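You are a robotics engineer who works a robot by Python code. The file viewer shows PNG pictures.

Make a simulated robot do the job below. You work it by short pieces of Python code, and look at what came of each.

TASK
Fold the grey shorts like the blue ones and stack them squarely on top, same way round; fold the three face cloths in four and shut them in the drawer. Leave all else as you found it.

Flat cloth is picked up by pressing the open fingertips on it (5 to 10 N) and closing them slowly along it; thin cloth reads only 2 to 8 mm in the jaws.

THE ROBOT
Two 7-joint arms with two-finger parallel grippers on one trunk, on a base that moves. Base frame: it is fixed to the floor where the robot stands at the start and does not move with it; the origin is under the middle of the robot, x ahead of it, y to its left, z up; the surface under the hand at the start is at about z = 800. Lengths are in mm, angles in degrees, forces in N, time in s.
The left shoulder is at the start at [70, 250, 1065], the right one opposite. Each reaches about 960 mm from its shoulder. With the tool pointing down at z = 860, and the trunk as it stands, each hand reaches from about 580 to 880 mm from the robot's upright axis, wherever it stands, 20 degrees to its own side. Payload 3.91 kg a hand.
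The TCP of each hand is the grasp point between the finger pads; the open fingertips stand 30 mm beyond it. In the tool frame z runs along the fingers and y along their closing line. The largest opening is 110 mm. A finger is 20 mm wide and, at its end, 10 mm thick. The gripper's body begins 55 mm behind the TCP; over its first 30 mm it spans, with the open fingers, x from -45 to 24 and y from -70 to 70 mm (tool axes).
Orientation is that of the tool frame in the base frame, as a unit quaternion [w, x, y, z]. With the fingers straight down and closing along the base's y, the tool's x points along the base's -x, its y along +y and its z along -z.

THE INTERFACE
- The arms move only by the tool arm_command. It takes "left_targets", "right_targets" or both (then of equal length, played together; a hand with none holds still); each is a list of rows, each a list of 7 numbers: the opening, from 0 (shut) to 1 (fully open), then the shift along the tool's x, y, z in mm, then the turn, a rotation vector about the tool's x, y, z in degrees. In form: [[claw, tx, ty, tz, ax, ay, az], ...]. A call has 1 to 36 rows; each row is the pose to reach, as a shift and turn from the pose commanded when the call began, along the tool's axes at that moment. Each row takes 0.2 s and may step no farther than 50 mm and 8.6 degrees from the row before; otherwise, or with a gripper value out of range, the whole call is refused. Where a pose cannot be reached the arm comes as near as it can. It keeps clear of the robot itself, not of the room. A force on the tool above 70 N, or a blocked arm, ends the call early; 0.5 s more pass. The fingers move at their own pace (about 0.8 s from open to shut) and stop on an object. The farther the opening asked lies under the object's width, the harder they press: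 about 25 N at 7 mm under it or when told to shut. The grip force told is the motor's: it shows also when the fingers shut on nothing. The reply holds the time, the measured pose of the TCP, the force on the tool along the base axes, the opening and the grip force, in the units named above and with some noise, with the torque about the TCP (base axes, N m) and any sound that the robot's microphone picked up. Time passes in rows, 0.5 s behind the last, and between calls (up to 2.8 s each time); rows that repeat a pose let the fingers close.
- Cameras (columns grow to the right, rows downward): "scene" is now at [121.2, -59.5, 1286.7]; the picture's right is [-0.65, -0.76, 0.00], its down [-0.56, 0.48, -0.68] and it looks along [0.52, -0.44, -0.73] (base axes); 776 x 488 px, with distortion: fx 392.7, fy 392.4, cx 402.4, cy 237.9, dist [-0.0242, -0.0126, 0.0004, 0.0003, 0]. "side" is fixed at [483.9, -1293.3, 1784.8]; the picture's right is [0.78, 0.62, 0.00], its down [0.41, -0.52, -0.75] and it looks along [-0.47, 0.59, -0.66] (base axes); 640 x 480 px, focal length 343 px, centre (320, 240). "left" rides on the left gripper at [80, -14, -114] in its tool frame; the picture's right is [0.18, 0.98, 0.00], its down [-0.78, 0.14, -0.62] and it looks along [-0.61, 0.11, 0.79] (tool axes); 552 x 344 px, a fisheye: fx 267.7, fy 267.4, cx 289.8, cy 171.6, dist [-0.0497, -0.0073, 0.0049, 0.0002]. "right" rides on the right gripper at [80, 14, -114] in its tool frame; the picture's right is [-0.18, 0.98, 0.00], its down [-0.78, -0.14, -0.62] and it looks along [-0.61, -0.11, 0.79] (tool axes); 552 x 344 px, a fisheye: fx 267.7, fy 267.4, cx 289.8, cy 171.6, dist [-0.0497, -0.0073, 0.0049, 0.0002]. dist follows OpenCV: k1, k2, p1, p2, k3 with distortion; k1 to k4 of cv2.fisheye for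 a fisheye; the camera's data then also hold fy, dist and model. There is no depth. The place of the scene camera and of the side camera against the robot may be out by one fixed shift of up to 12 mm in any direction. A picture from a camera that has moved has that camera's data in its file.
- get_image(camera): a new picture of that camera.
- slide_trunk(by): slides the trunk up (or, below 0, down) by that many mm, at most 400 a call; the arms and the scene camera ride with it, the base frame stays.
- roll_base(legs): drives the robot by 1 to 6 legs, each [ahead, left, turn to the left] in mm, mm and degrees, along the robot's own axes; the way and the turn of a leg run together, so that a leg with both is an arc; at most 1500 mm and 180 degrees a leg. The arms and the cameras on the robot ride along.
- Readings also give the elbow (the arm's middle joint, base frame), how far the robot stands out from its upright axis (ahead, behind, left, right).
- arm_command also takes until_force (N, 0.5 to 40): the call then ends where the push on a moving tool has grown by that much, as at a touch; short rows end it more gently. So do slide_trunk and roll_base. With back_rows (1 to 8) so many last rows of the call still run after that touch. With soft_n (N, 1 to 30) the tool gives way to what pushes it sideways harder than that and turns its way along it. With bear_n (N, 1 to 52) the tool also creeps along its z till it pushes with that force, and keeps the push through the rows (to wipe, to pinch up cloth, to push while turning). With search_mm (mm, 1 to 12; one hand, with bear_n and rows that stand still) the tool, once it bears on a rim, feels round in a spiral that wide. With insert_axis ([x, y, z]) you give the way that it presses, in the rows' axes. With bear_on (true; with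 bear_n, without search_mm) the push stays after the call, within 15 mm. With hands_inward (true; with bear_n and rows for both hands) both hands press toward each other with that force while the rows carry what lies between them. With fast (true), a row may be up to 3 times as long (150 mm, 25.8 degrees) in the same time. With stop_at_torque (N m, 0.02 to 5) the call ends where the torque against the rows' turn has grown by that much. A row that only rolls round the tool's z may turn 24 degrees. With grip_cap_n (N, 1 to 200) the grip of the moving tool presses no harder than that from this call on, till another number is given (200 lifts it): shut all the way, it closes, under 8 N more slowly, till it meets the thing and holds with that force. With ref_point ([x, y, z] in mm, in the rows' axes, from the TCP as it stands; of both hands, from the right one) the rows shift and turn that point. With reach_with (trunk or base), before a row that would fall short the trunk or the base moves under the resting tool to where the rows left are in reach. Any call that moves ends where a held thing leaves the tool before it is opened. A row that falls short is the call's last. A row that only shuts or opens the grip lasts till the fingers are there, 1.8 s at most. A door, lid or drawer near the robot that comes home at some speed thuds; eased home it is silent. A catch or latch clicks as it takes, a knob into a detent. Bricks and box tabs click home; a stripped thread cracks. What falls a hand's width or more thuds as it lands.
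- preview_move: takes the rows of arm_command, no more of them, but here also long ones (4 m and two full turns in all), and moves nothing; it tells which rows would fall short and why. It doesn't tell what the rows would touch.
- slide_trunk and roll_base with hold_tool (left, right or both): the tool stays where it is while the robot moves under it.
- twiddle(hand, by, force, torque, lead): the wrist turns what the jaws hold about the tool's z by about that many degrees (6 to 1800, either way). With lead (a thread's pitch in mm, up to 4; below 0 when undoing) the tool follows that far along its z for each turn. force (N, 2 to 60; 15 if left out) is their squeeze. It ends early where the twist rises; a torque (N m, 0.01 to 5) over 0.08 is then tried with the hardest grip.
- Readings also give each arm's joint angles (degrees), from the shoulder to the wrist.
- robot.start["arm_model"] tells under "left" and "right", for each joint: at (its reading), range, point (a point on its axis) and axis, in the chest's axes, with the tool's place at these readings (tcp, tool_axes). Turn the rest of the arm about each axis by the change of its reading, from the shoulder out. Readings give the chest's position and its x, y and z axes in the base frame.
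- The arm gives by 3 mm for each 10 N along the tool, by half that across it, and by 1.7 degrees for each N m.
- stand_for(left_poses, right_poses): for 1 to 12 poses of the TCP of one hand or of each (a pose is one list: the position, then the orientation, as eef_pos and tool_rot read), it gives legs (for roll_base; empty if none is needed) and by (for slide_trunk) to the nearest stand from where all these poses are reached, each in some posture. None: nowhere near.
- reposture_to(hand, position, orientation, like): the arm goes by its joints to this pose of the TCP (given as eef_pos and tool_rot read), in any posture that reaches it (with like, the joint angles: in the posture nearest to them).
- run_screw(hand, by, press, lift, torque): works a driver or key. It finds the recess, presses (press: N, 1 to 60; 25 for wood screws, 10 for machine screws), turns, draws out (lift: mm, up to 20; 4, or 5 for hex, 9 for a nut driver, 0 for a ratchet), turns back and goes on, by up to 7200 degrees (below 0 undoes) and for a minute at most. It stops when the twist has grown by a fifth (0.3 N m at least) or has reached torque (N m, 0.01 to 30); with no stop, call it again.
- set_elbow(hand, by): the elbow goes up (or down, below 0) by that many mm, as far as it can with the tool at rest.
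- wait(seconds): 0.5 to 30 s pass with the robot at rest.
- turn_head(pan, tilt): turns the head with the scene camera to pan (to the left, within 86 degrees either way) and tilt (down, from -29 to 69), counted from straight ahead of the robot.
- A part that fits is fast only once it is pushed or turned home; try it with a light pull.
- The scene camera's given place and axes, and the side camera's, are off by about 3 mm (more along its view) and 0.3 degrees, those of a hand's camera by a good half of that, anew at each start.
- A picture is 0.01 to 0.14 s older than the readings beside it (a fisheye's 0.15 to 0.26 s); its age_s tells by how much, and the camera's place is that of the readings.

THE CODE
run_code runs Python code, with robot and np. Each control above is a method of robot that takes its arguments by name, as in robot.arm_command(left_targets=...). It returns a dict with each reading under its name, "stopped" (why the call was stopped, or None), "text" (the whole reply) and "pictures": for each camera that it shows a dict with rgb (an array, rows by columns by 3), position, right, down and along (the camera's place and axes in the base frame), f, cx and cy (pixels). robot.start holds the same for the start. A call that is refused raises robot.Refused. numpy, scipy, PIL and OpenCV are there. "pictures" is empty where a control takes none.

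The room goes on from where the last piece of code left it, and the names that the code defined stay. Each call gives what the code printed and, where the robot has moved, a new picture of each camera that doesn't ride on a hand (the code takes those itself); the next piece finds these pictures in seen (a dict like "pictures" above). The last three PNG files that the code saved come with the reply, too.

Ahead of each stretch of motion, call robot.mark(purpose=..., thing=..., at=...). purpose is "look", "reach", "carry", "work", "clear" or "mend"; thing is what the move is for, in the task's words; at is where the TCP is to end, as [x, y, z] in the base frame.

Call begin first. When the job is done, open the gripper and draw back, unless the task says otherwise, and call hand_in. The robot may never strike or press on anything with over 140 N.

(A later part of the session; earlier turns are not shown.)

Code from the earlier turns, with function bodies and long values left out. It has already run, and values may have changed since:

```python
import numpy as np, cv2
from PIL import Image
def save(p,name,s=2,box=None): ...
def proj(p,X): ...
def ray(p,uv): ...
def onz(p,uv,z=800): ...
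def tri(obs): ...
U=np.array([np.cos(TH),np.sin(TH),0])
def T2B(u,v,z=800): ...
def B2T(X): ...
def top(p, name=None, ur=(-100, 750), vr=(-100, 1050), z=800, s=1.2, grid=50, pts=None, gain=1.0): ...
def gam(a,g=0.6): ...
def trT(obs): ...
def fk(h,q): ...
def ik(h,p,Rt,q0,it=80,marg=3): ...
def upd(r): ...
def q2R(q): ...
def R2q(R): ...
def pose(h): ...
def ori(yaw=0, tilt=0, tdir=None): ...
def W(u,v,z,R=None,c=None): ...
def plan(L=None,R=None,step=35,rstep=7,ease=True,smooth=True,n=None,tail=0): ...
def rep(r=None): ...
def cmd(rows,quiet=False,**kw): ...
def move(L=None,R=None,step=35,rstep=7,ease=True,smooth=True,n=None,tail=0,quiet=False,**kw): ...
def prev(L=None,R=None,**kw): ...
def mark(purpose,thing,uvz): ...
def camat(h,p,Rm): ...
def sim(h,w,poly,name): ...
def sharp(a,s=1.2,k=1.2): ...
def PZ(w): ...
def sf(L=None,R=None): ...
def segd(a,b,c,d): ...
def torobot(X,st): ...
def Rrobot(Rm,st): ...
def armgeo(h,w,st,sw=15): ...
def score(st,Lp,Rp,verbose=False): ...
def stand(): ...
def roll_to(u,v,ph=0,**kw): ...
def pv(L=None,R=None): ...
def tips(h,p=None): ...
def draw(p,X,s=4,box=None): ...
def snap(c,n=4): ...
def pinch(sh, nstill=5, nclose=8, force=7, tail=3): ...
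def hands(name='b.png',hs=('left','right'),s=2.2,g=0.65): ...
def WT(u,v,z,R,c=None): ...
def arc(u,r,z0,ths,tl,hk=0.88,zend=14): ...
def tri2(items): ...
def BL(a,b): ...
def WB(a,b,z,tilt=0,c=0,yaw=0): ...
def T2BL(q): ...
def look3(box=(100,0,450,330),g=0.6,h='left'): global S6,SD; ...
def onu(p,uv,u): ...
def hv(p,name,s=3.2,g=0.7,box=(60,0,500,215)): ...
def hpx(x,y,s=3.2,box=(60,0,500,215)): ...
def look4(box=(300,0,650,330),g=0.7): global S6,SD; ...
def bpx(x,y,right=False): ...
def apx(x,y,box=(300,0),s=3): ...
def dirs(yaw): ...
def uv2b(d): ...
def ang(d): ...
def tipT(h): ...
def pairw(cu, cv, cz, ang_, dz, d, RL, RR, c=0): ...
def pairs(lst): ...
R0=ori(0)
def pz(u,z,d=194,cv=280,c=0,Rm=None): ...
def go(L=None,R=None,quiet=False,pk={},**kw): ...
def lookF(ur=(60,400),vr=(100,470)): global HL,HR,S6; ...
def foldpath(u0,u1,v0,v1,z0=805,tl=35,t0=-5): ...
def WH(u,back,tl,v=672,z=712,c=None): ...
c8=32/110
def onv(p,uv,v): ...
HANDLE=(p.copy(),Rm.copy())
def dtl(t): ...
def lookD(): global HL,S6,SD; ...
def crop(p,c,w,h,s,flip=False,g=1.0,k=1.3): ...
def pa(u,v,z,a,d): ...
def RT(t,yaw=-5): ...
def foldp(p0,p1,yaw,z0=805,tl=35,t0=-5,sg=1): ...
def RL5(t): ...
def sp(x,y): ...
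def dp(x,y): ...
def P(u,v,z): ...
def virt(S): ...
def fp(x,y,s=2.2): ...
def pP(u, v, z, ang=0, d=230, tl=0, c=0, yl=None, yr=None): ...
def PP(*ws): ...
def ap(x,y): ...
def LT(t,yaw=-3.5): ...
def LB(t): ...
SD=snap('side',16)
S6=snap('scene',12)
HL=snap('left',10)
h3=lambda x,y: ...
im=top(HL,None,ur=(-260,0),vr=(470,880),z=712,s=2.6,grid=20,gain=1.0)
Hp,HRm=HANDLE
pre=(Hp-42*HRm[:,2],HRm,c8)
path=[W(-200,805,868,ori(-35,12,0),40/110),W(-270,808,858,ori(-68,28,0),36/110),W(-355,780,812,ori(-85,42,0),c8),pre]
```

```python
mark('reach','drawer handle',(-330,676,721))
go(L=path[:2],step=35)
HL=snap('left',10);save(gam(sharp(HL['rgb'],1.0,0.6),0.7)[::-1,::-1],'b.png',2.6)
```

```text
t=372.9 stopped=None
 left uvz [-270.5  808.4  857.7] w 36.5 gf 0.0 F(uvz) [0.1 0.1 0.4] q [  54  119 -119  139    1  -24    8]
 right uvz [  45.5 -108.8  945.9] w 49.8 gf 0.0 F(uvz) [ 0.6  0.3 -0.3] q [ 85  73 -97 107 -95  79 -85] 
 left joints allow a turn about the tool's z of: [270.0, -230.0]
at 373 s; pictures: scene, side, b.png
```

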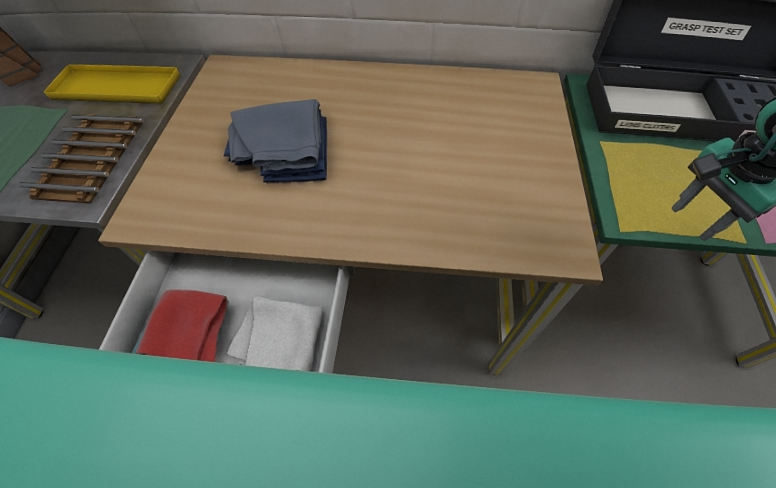

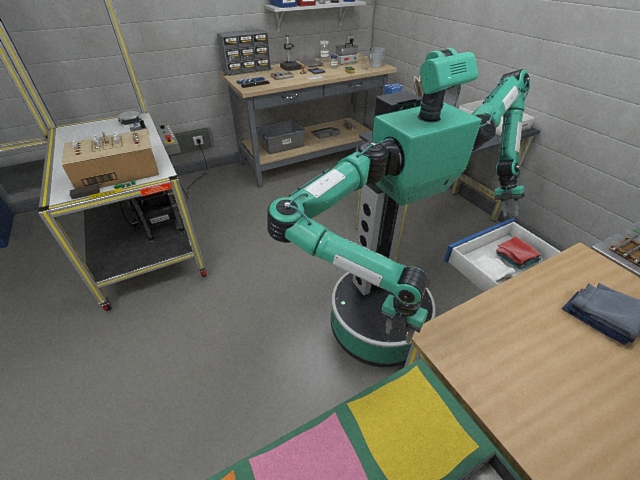

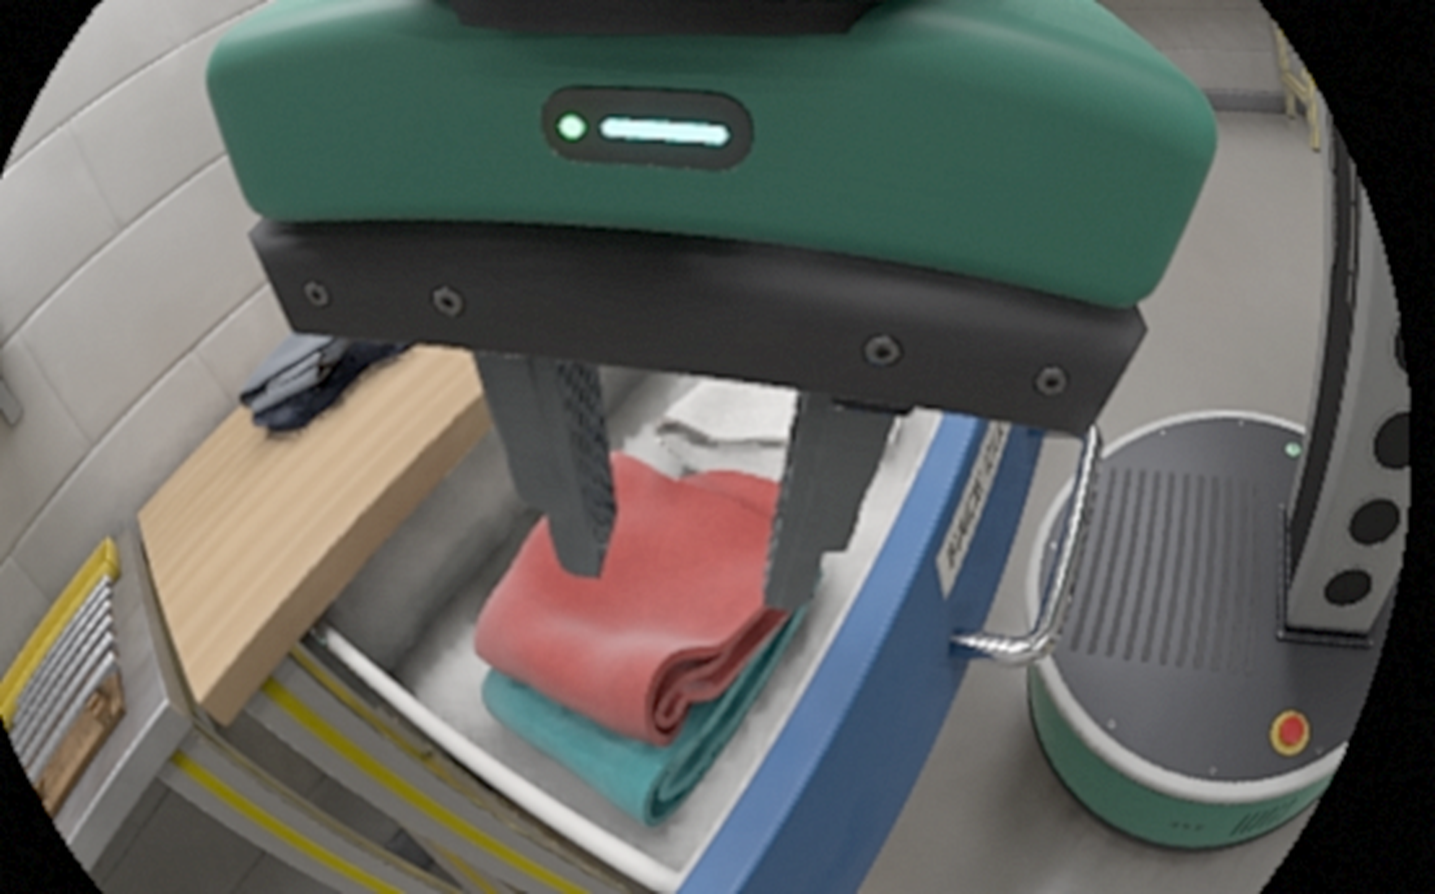

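```python
im=gam(sharp(HL['rgb'],1.0,0.8),0.7)[::-1,::-1]
Image.fromarray(cv2.resize(im[160:330,170:340],None,fx=6.5,fy=6.5,interpolation=cv2.INTER_CUBIC)).save('a.png')
ov=cv2.resize(im,None,fx=2.6,fy=2.6,interpolation=cv2.INTER_CUBIC).copy()
for v in range(616,741,15):
    q=proj(HL,T2B(-321.5,v,712)[None])[0];cv2.circle(ov,(int((552-0.5-q[0])*2.6),int((344-0.5-q[1])*2.6)),3,(255,0,255),-1)
Image.fromarray(ov).save('b.png')
```

```text
at 373 s; pictures: a.png, b.png
```

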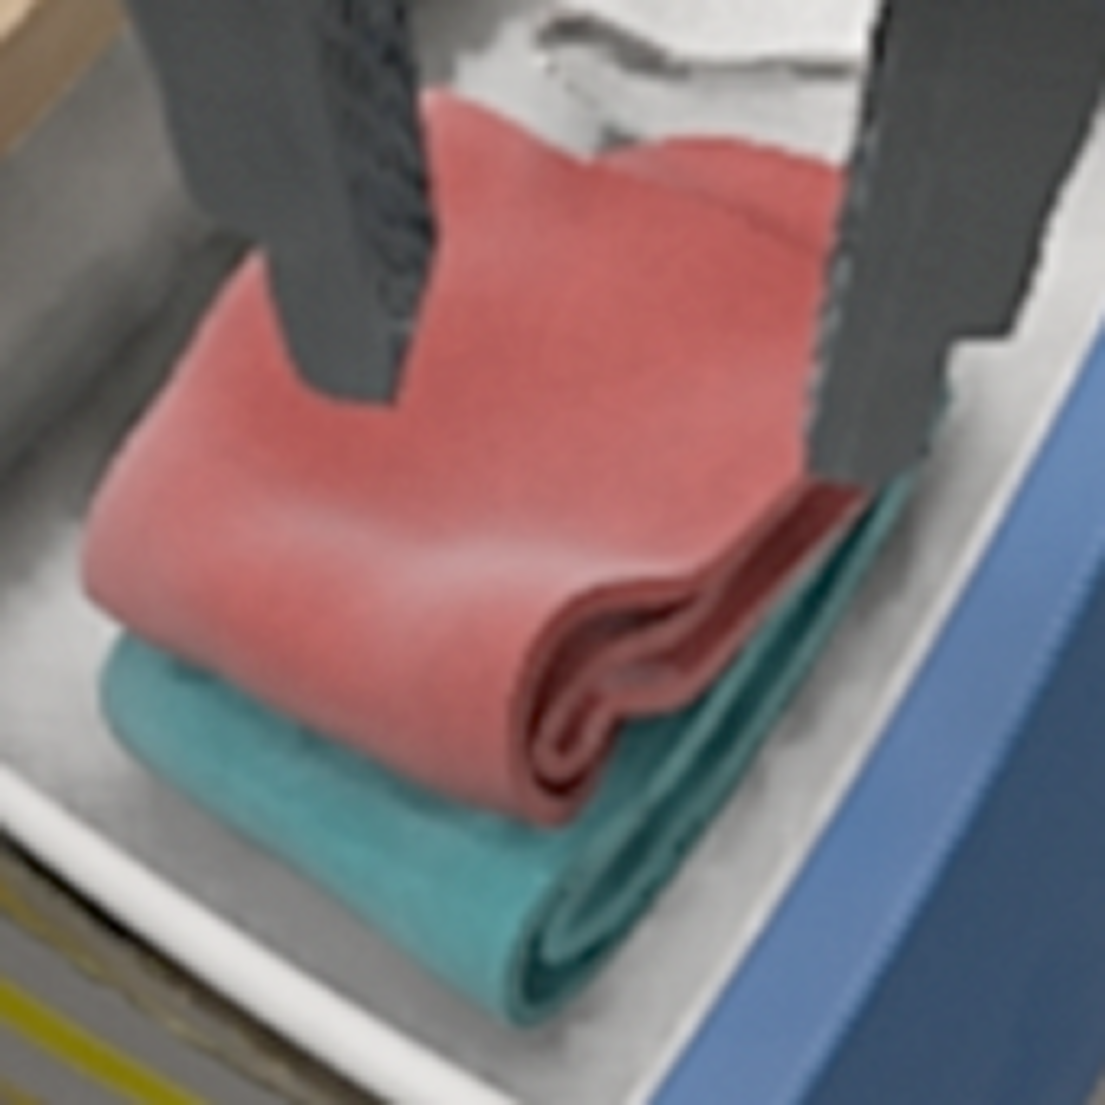

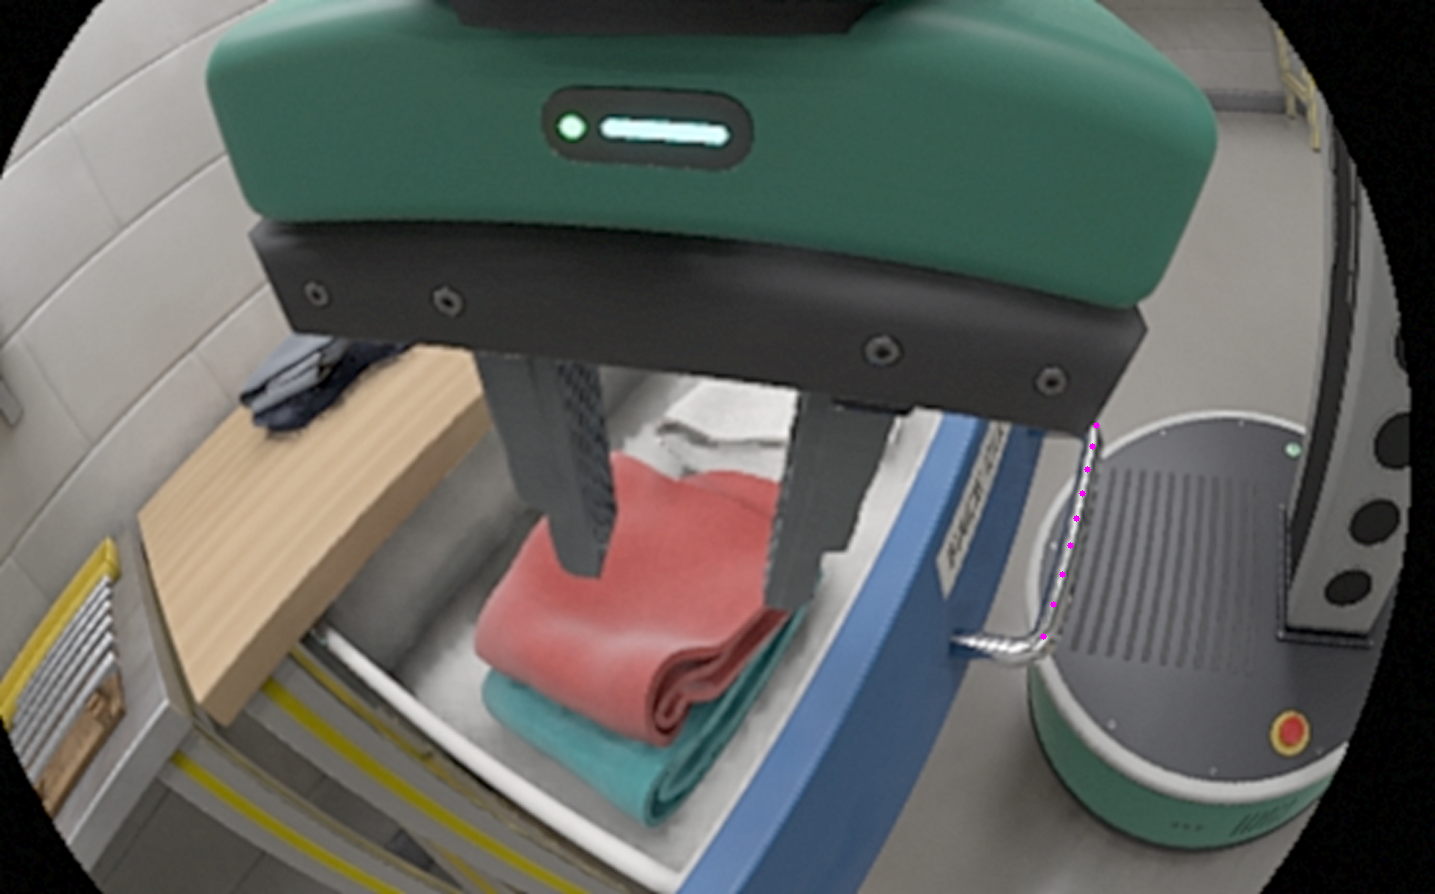

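```python
mark('reach','drawer handle',(-330,676,721))
go(L=[W(-300,800,846,ori(-74,34,0),36/110)],step=35)
HL=snap('left',10);im=gam(sharp(HL['rgb'],1.0,0.8),0.7)[::-1,::-1]
Image.fromarray(cv2.resize(im[140:320,170:350],None,fx=6.2,fy=6.2,interpolation=cv2.INTER_CUBIC)).save('a.png')
```

```text
t=374.0 stopped=None
 left uvz [-299.9  799.4  845.9] w 36.5 gf 0.0 F(uvz) [ 0.6 -0.5  0.4] q [  68  125 -136  138  -17  -20    8]
 right uvz [  45.6 -108.9  945.9] w 49.8 gf 0.1 F(uvz) [ 0.6  0.1 -0.5] q [ 85  73 -97 107 -95  79 -85] 
 left joints allow a turn about the tool's z of: [230.0, -240.0]
at 374 s; pictures: scene, side, a.png
```

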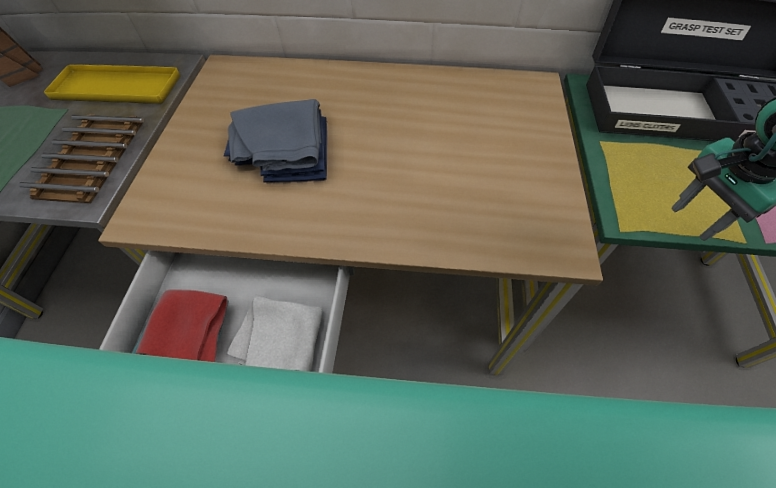

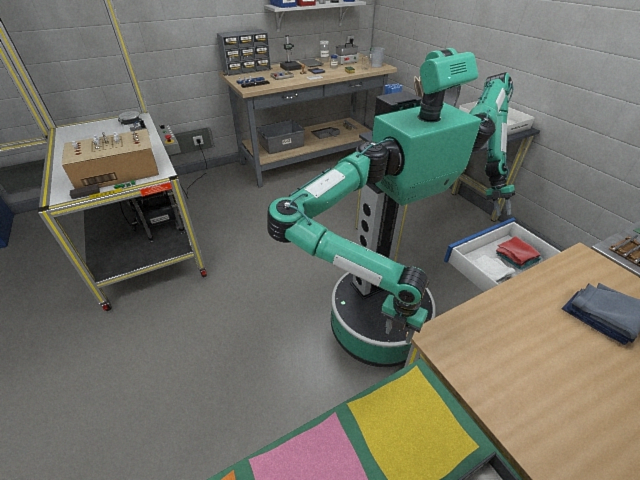

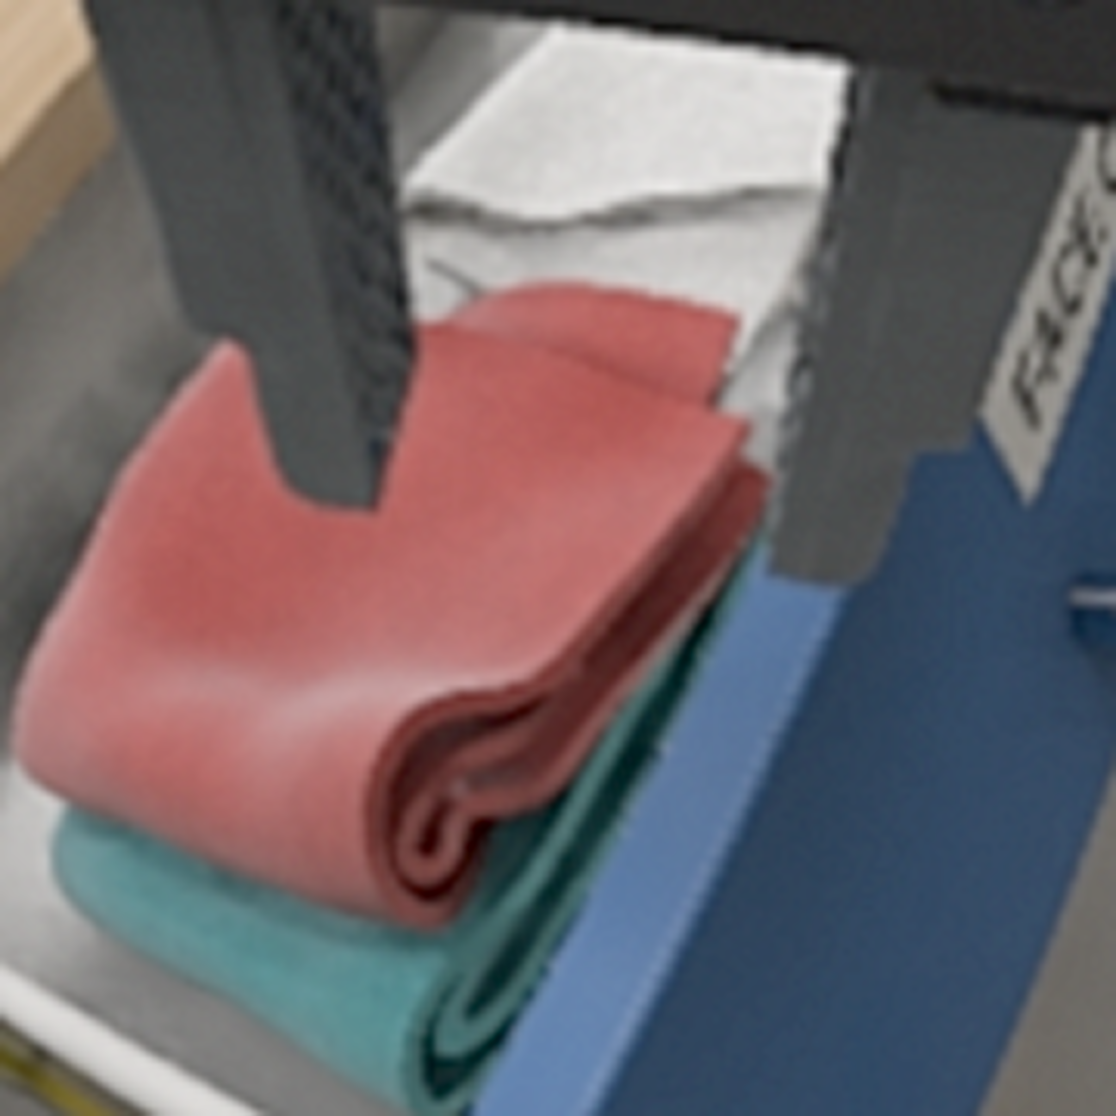

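```python
mark('reach','drawer handle',(-330,676,721))
go(L=[W(-355,765,808,ori(-85,42,0),c8),W(-366,700,768,ori(-89,45,0),c8),pre],step=30)
HL=snap('left',6);im=gam(sharp(HL['rgb'],1.0,0.6),0.7)[::-1,::-1]
ov=cv2.resize(im,None,fx=2.6,fy=2.6,interpolation=cv2.INTER_CUBIC).copy()
for v in range(616,741,15):
    q=proj(HL,T2B(-321.5,v,712)[None])[0];cv2.circle(ov,(int((552-0.5-q[0])*2.6),int((344-0.5-q[1])*2.6)),3,(255,0,255),-1)
Image.fromarray(ov).save('b.png')
```

```text
t=376.6 stopped=None
 left uvz [-359.8  675.5  750.9] w 31.7 gf 0.0 F(uvz) [ 0.2 -0.   0.2] q [  21   73 -131  130  -63  -82   38]
 right uvz [  45.4 -108.8  945.9] w 49.8 gf 0.0 F(uvz) [ 0.3  0.2 -0.2] q [ 85  73 -97 107 -95  79 -85] 
 left joints allow a turn about the tool's z of: [210.0, -130.0]
at 377 s; pictures: scene, side, b.png
```

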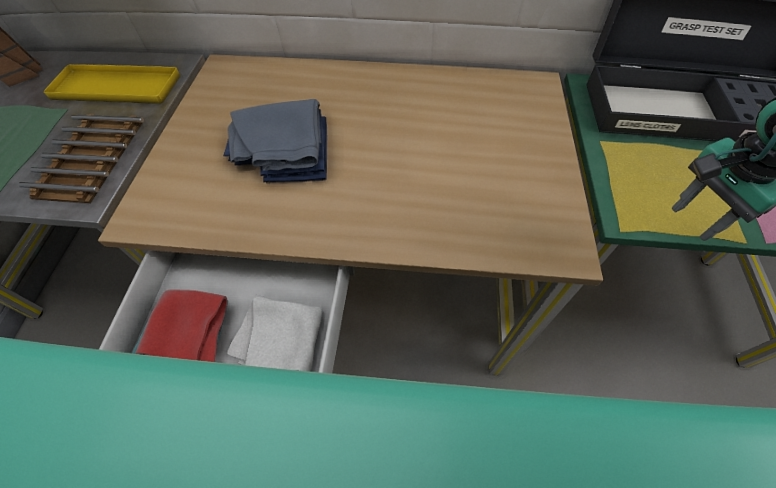

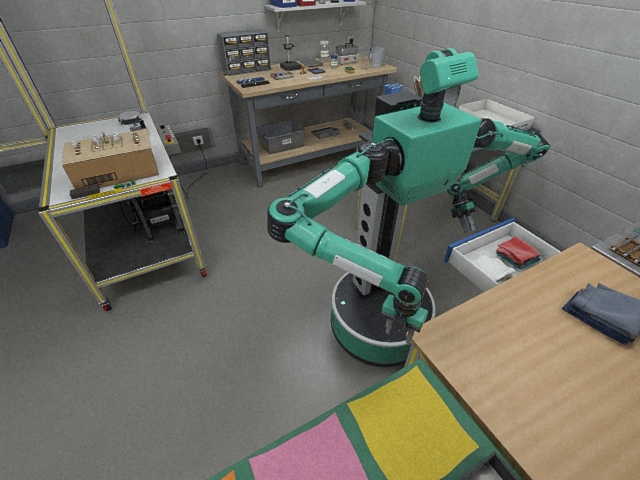

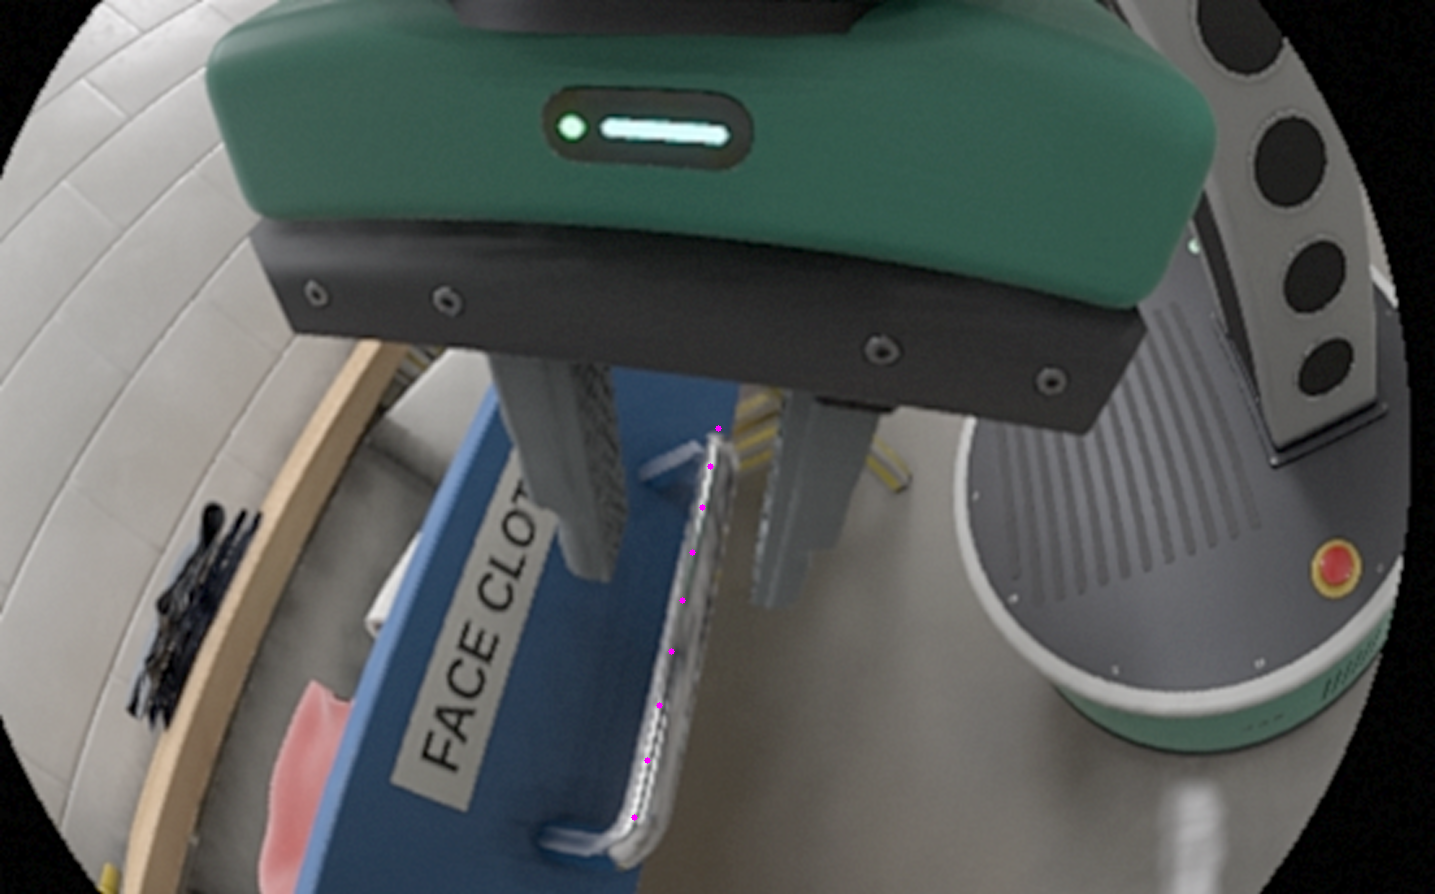

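```python
go(L=[(Hp,HRm,c8)],step=18,quiet=True)
r=cmd({'left_targets':[[0,0,0,0,0,0,0]]})
mark('work','drawer',(-50,676,721))
p,Rm=pose('left')
r=go(L=[(p+255*U,Rm,0)],step=20,pk=dict(soft_n=6))
print(r['text'][-600:])
hands(hs=('left',))
```

```text
t=378.4 stopped=None
 left uvz [-329.4  676.6  720.5] w 11.8 gf 25.3 F(uvz) [-0.1 -0.7  0.4] q [  17   72 -120  126  -60  -76   38]
 right uvz [  45.5 -108.9  945.9] w 49.8 gf 0.0 F(uvz) [ 0.6  0.2 -0.4] q [ 85  73 -97 107 -95  79 -85] 
 left joints allow a turn about the tool's z of: [210.0, -130.0]
t=381.9 stopped=None
 left uvz [-75.2 676.9 720.8] w 11.8 gf 25.6 F(uvz) [-2.5  0.  -0.1] q [  38   70 -102  119  -24  -53   20]
 right uvz [  45.5 -108.7  946. ] w 49.8 gf 0.1 F(uvz) [ 0.4  0.2 -0.5] q [ 85  73 -97 107 -95  79 -85] 
 left joints allow a turn about the tool's z of: [210.0, -290.0]
t_tool_rot: [0.001, 0.663, 0.748, 0.001]
right_ft_force: [0.4, 0.0, -0.5]
right_moment: [-0.02, 0.03, 0.04]
right_width: 49.8
right_grasp_force: 0.1
right_joint angles: [85.3, 72.8, -97.0, 107.1, -94.9, 79.2, -85.2]
right_elbow: [-61.0, -762.9, 1206.9]
left joints allow a turn about the tool's z of: [210.0, -290.0]
trunk travel left (down, up): [-655.0, 285.0]
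robot x, y, heading: [-4.3, -105.4, -23.2]
stands out: [580.0, 290.0, 690.0, 700.0]
chest position: [-2.0, -107.0, 1220.6]
chest axes: [[0.9196, -0.3928, -0.0024], [0.3928, 0.9196, 0.0], [0.0022, -0.001, 1.0]]
head pan, tilt: [5.0, 57.0]
at 382 s; pictures: scene, side, b.png
```

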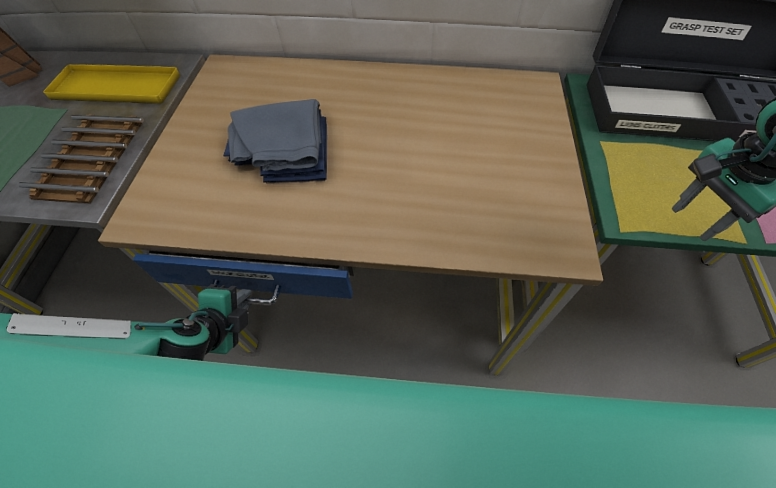

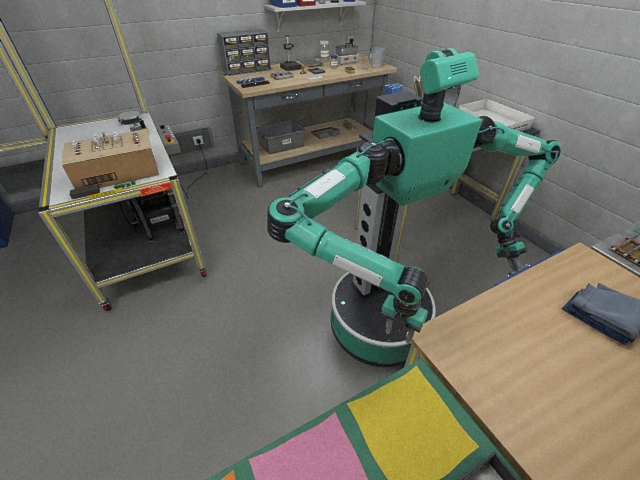

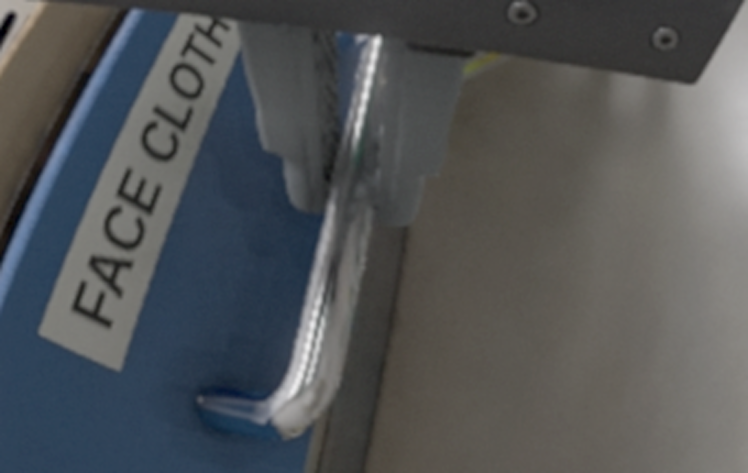

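```python
mark('work','drawer',(-50,676,721))
p,Rm=pose('left');s=Rm.T@U
rows=[[0]+[float(x) for x in s*d]+[0,0,0] for d in (5,10,14,18,21,23.5,26,28,30,32)]
r=cmd({'left_targets':rows},until_force=9)
print([l for l in r['text'].split('\n') if 'sound' in l.lower() or 'heard' in l.lower() or 'click' in l.lower() or 'thud' in l.lower()])
hands(hs=('left',))
```

```text
t=384.6 stopped=stopped in row 10 (left hand): the force on the tool changed by as much as was asked; the commanded pose now lies on the row's line, as far along as the tool got
 left uvz [-49.6 677.1 720.8] w 11.8 gf 24.7 F(uvz) [-2.3  1.6  0.1] q [  40   68 -100  117  -20  -51   17]
 right uvz [  45.3 -108.8  945.9] w 49.8 gf 0.0 F(uvz) [ 0.6  0.3 -0.3] q [ 85  73 -97 107 -95  79 -85] 
 left joints allow a turn about the tool's z of: [210.0, -290.0] | heard: click | stopped in row 10 (left hand): the force on the tool changed by as much as was asked; the commanded pose now lies on the row's line, as far along as the tool got
['heard: click']
at 385 s; pictures: scene, side, b.png
```

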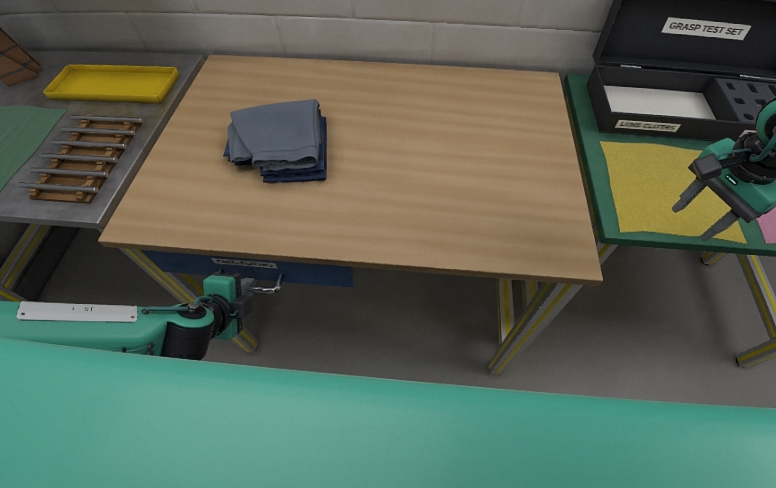

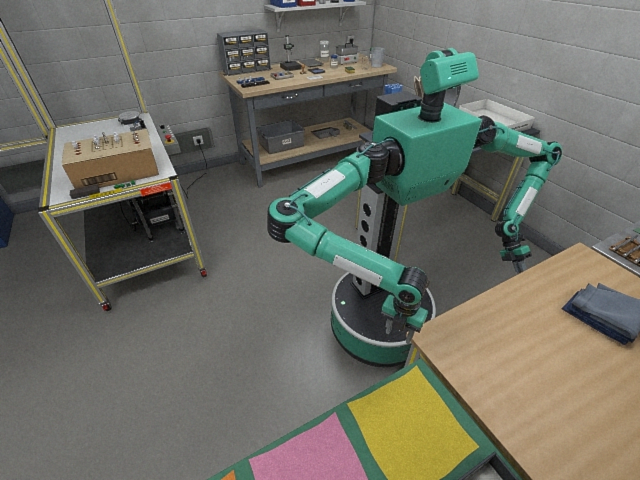

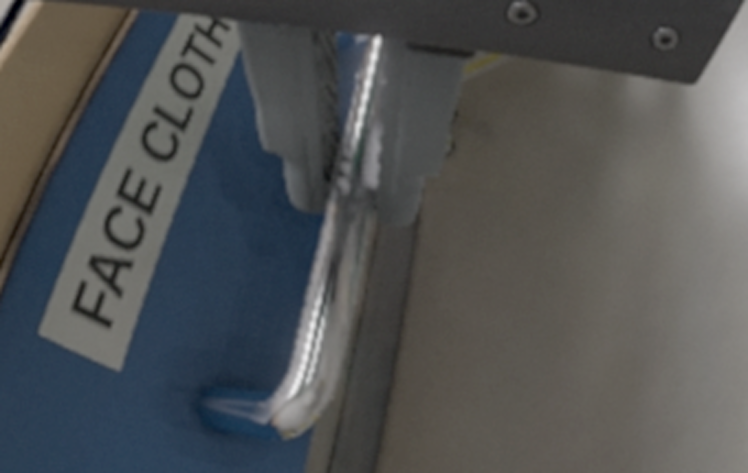

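```python
mark('clear','drawer',(-170,760,830))
p,Rm=pose('left')
cmd({'left_targets':[[c8,0,0,0,0,0,0]]},quiet=True)
go(L=[(p-45*Rm[:,2],Rm,c8),(T2B(-165,740,815),ori(-85,38,0),50/110)],step=28)
S6=snap('scene',10);save(gam(sharp(S6['rgb'],1.0,0.5),0.75),'a.png',7,(195,80,355,200))
top(S6,'t1.png',ur=(100,460),vr=(490,850),z=830,s=2.6,grid=20,gain=1.6)
SD=snap('side',10);save(gam(sharp(SD['rgb'],1.0,0.6),0.7),'c.png',7,(490,220,640,360))
```

```text
t=387.6 stopped=None
 left uvz [-165.   740.8  816.1] w 50.0 gf 0.2 F(uvz) [ 0.2 -0.2  0.2] q [  36   94 -101  136  -18  -44   17]
 right uvz [  45.7 -108.6  945.9] w 49.8 gf 0.1 F(uvz) [ 0.6  0.2 -0.3] q [ 85  73 -97 107 -95  79 -85] 
 left joints allow a turn about the tool's z of: [190.0, -150.0]
at 388 s; pictures: scene, side, a.png, t1.png, c.png
```

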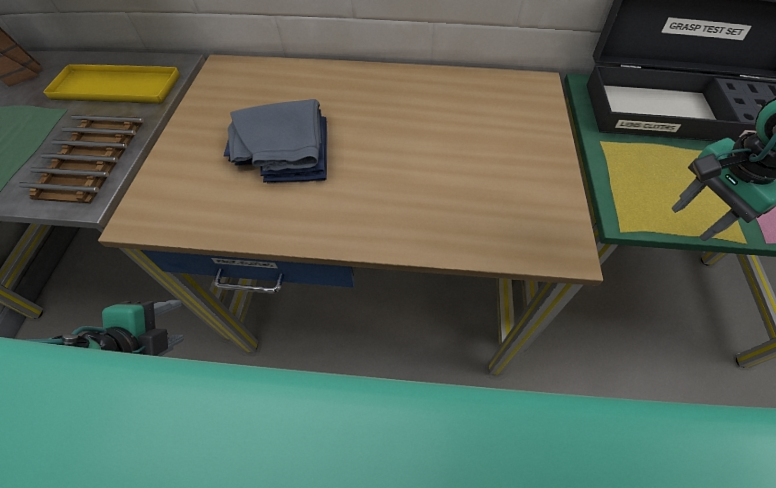

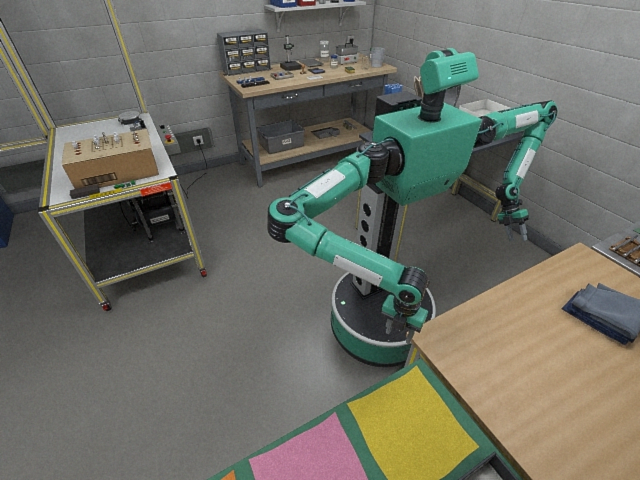

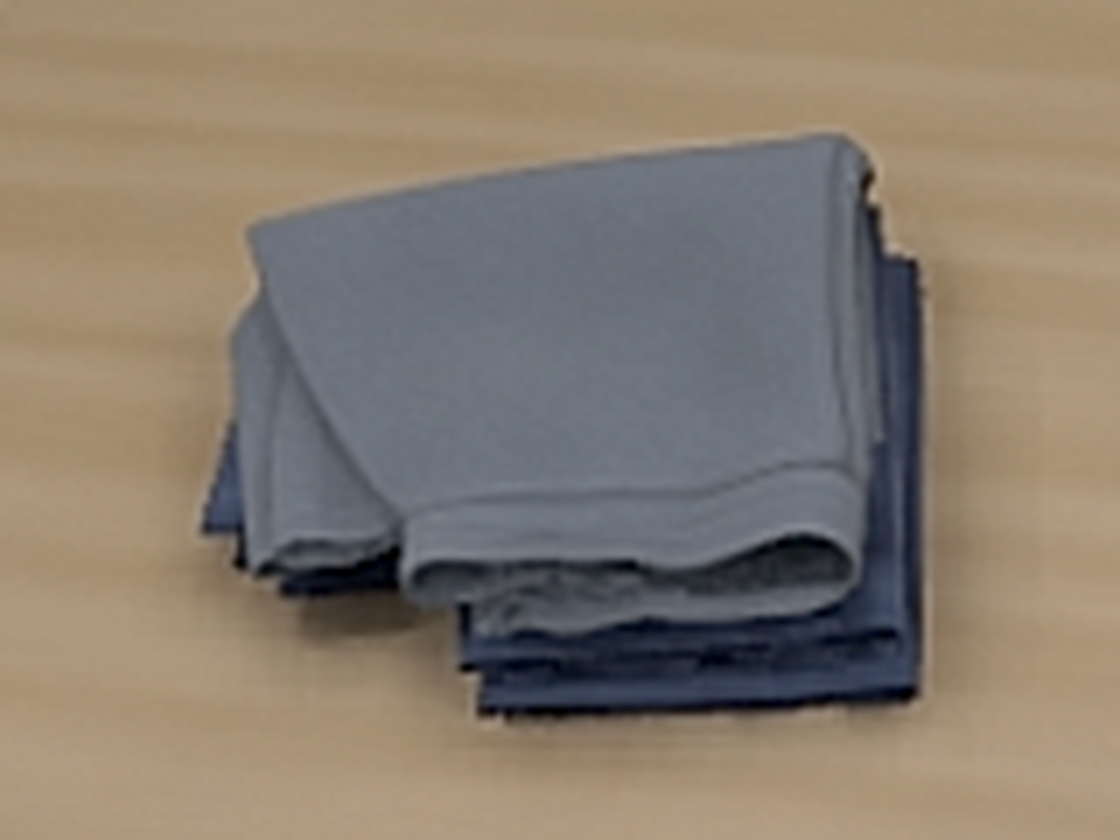

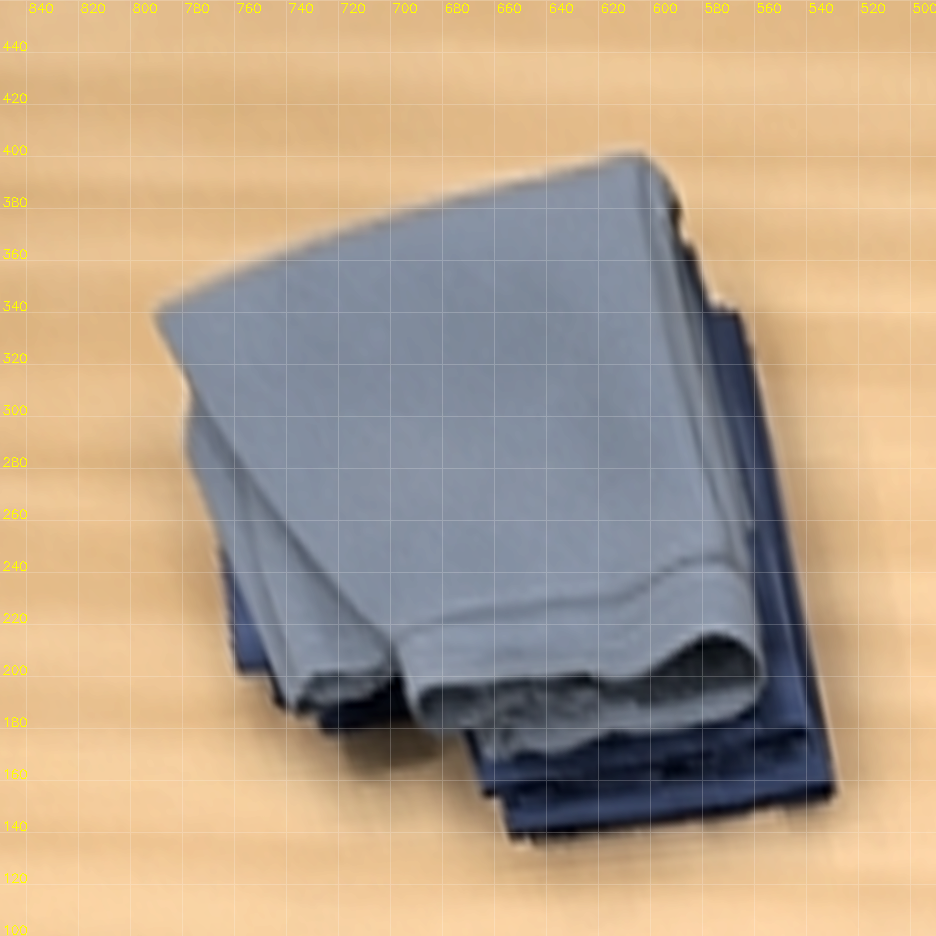

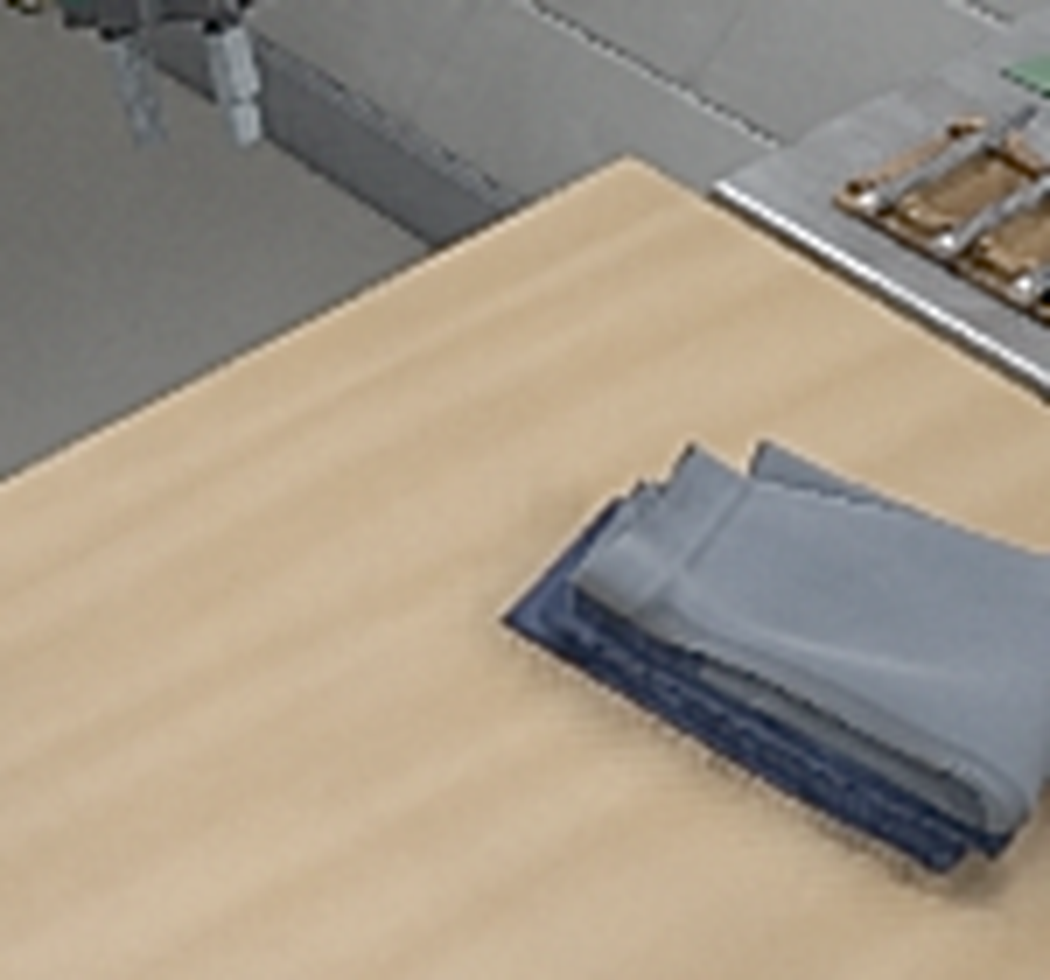

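Request:
hand_in()

```text
Handed in.
```

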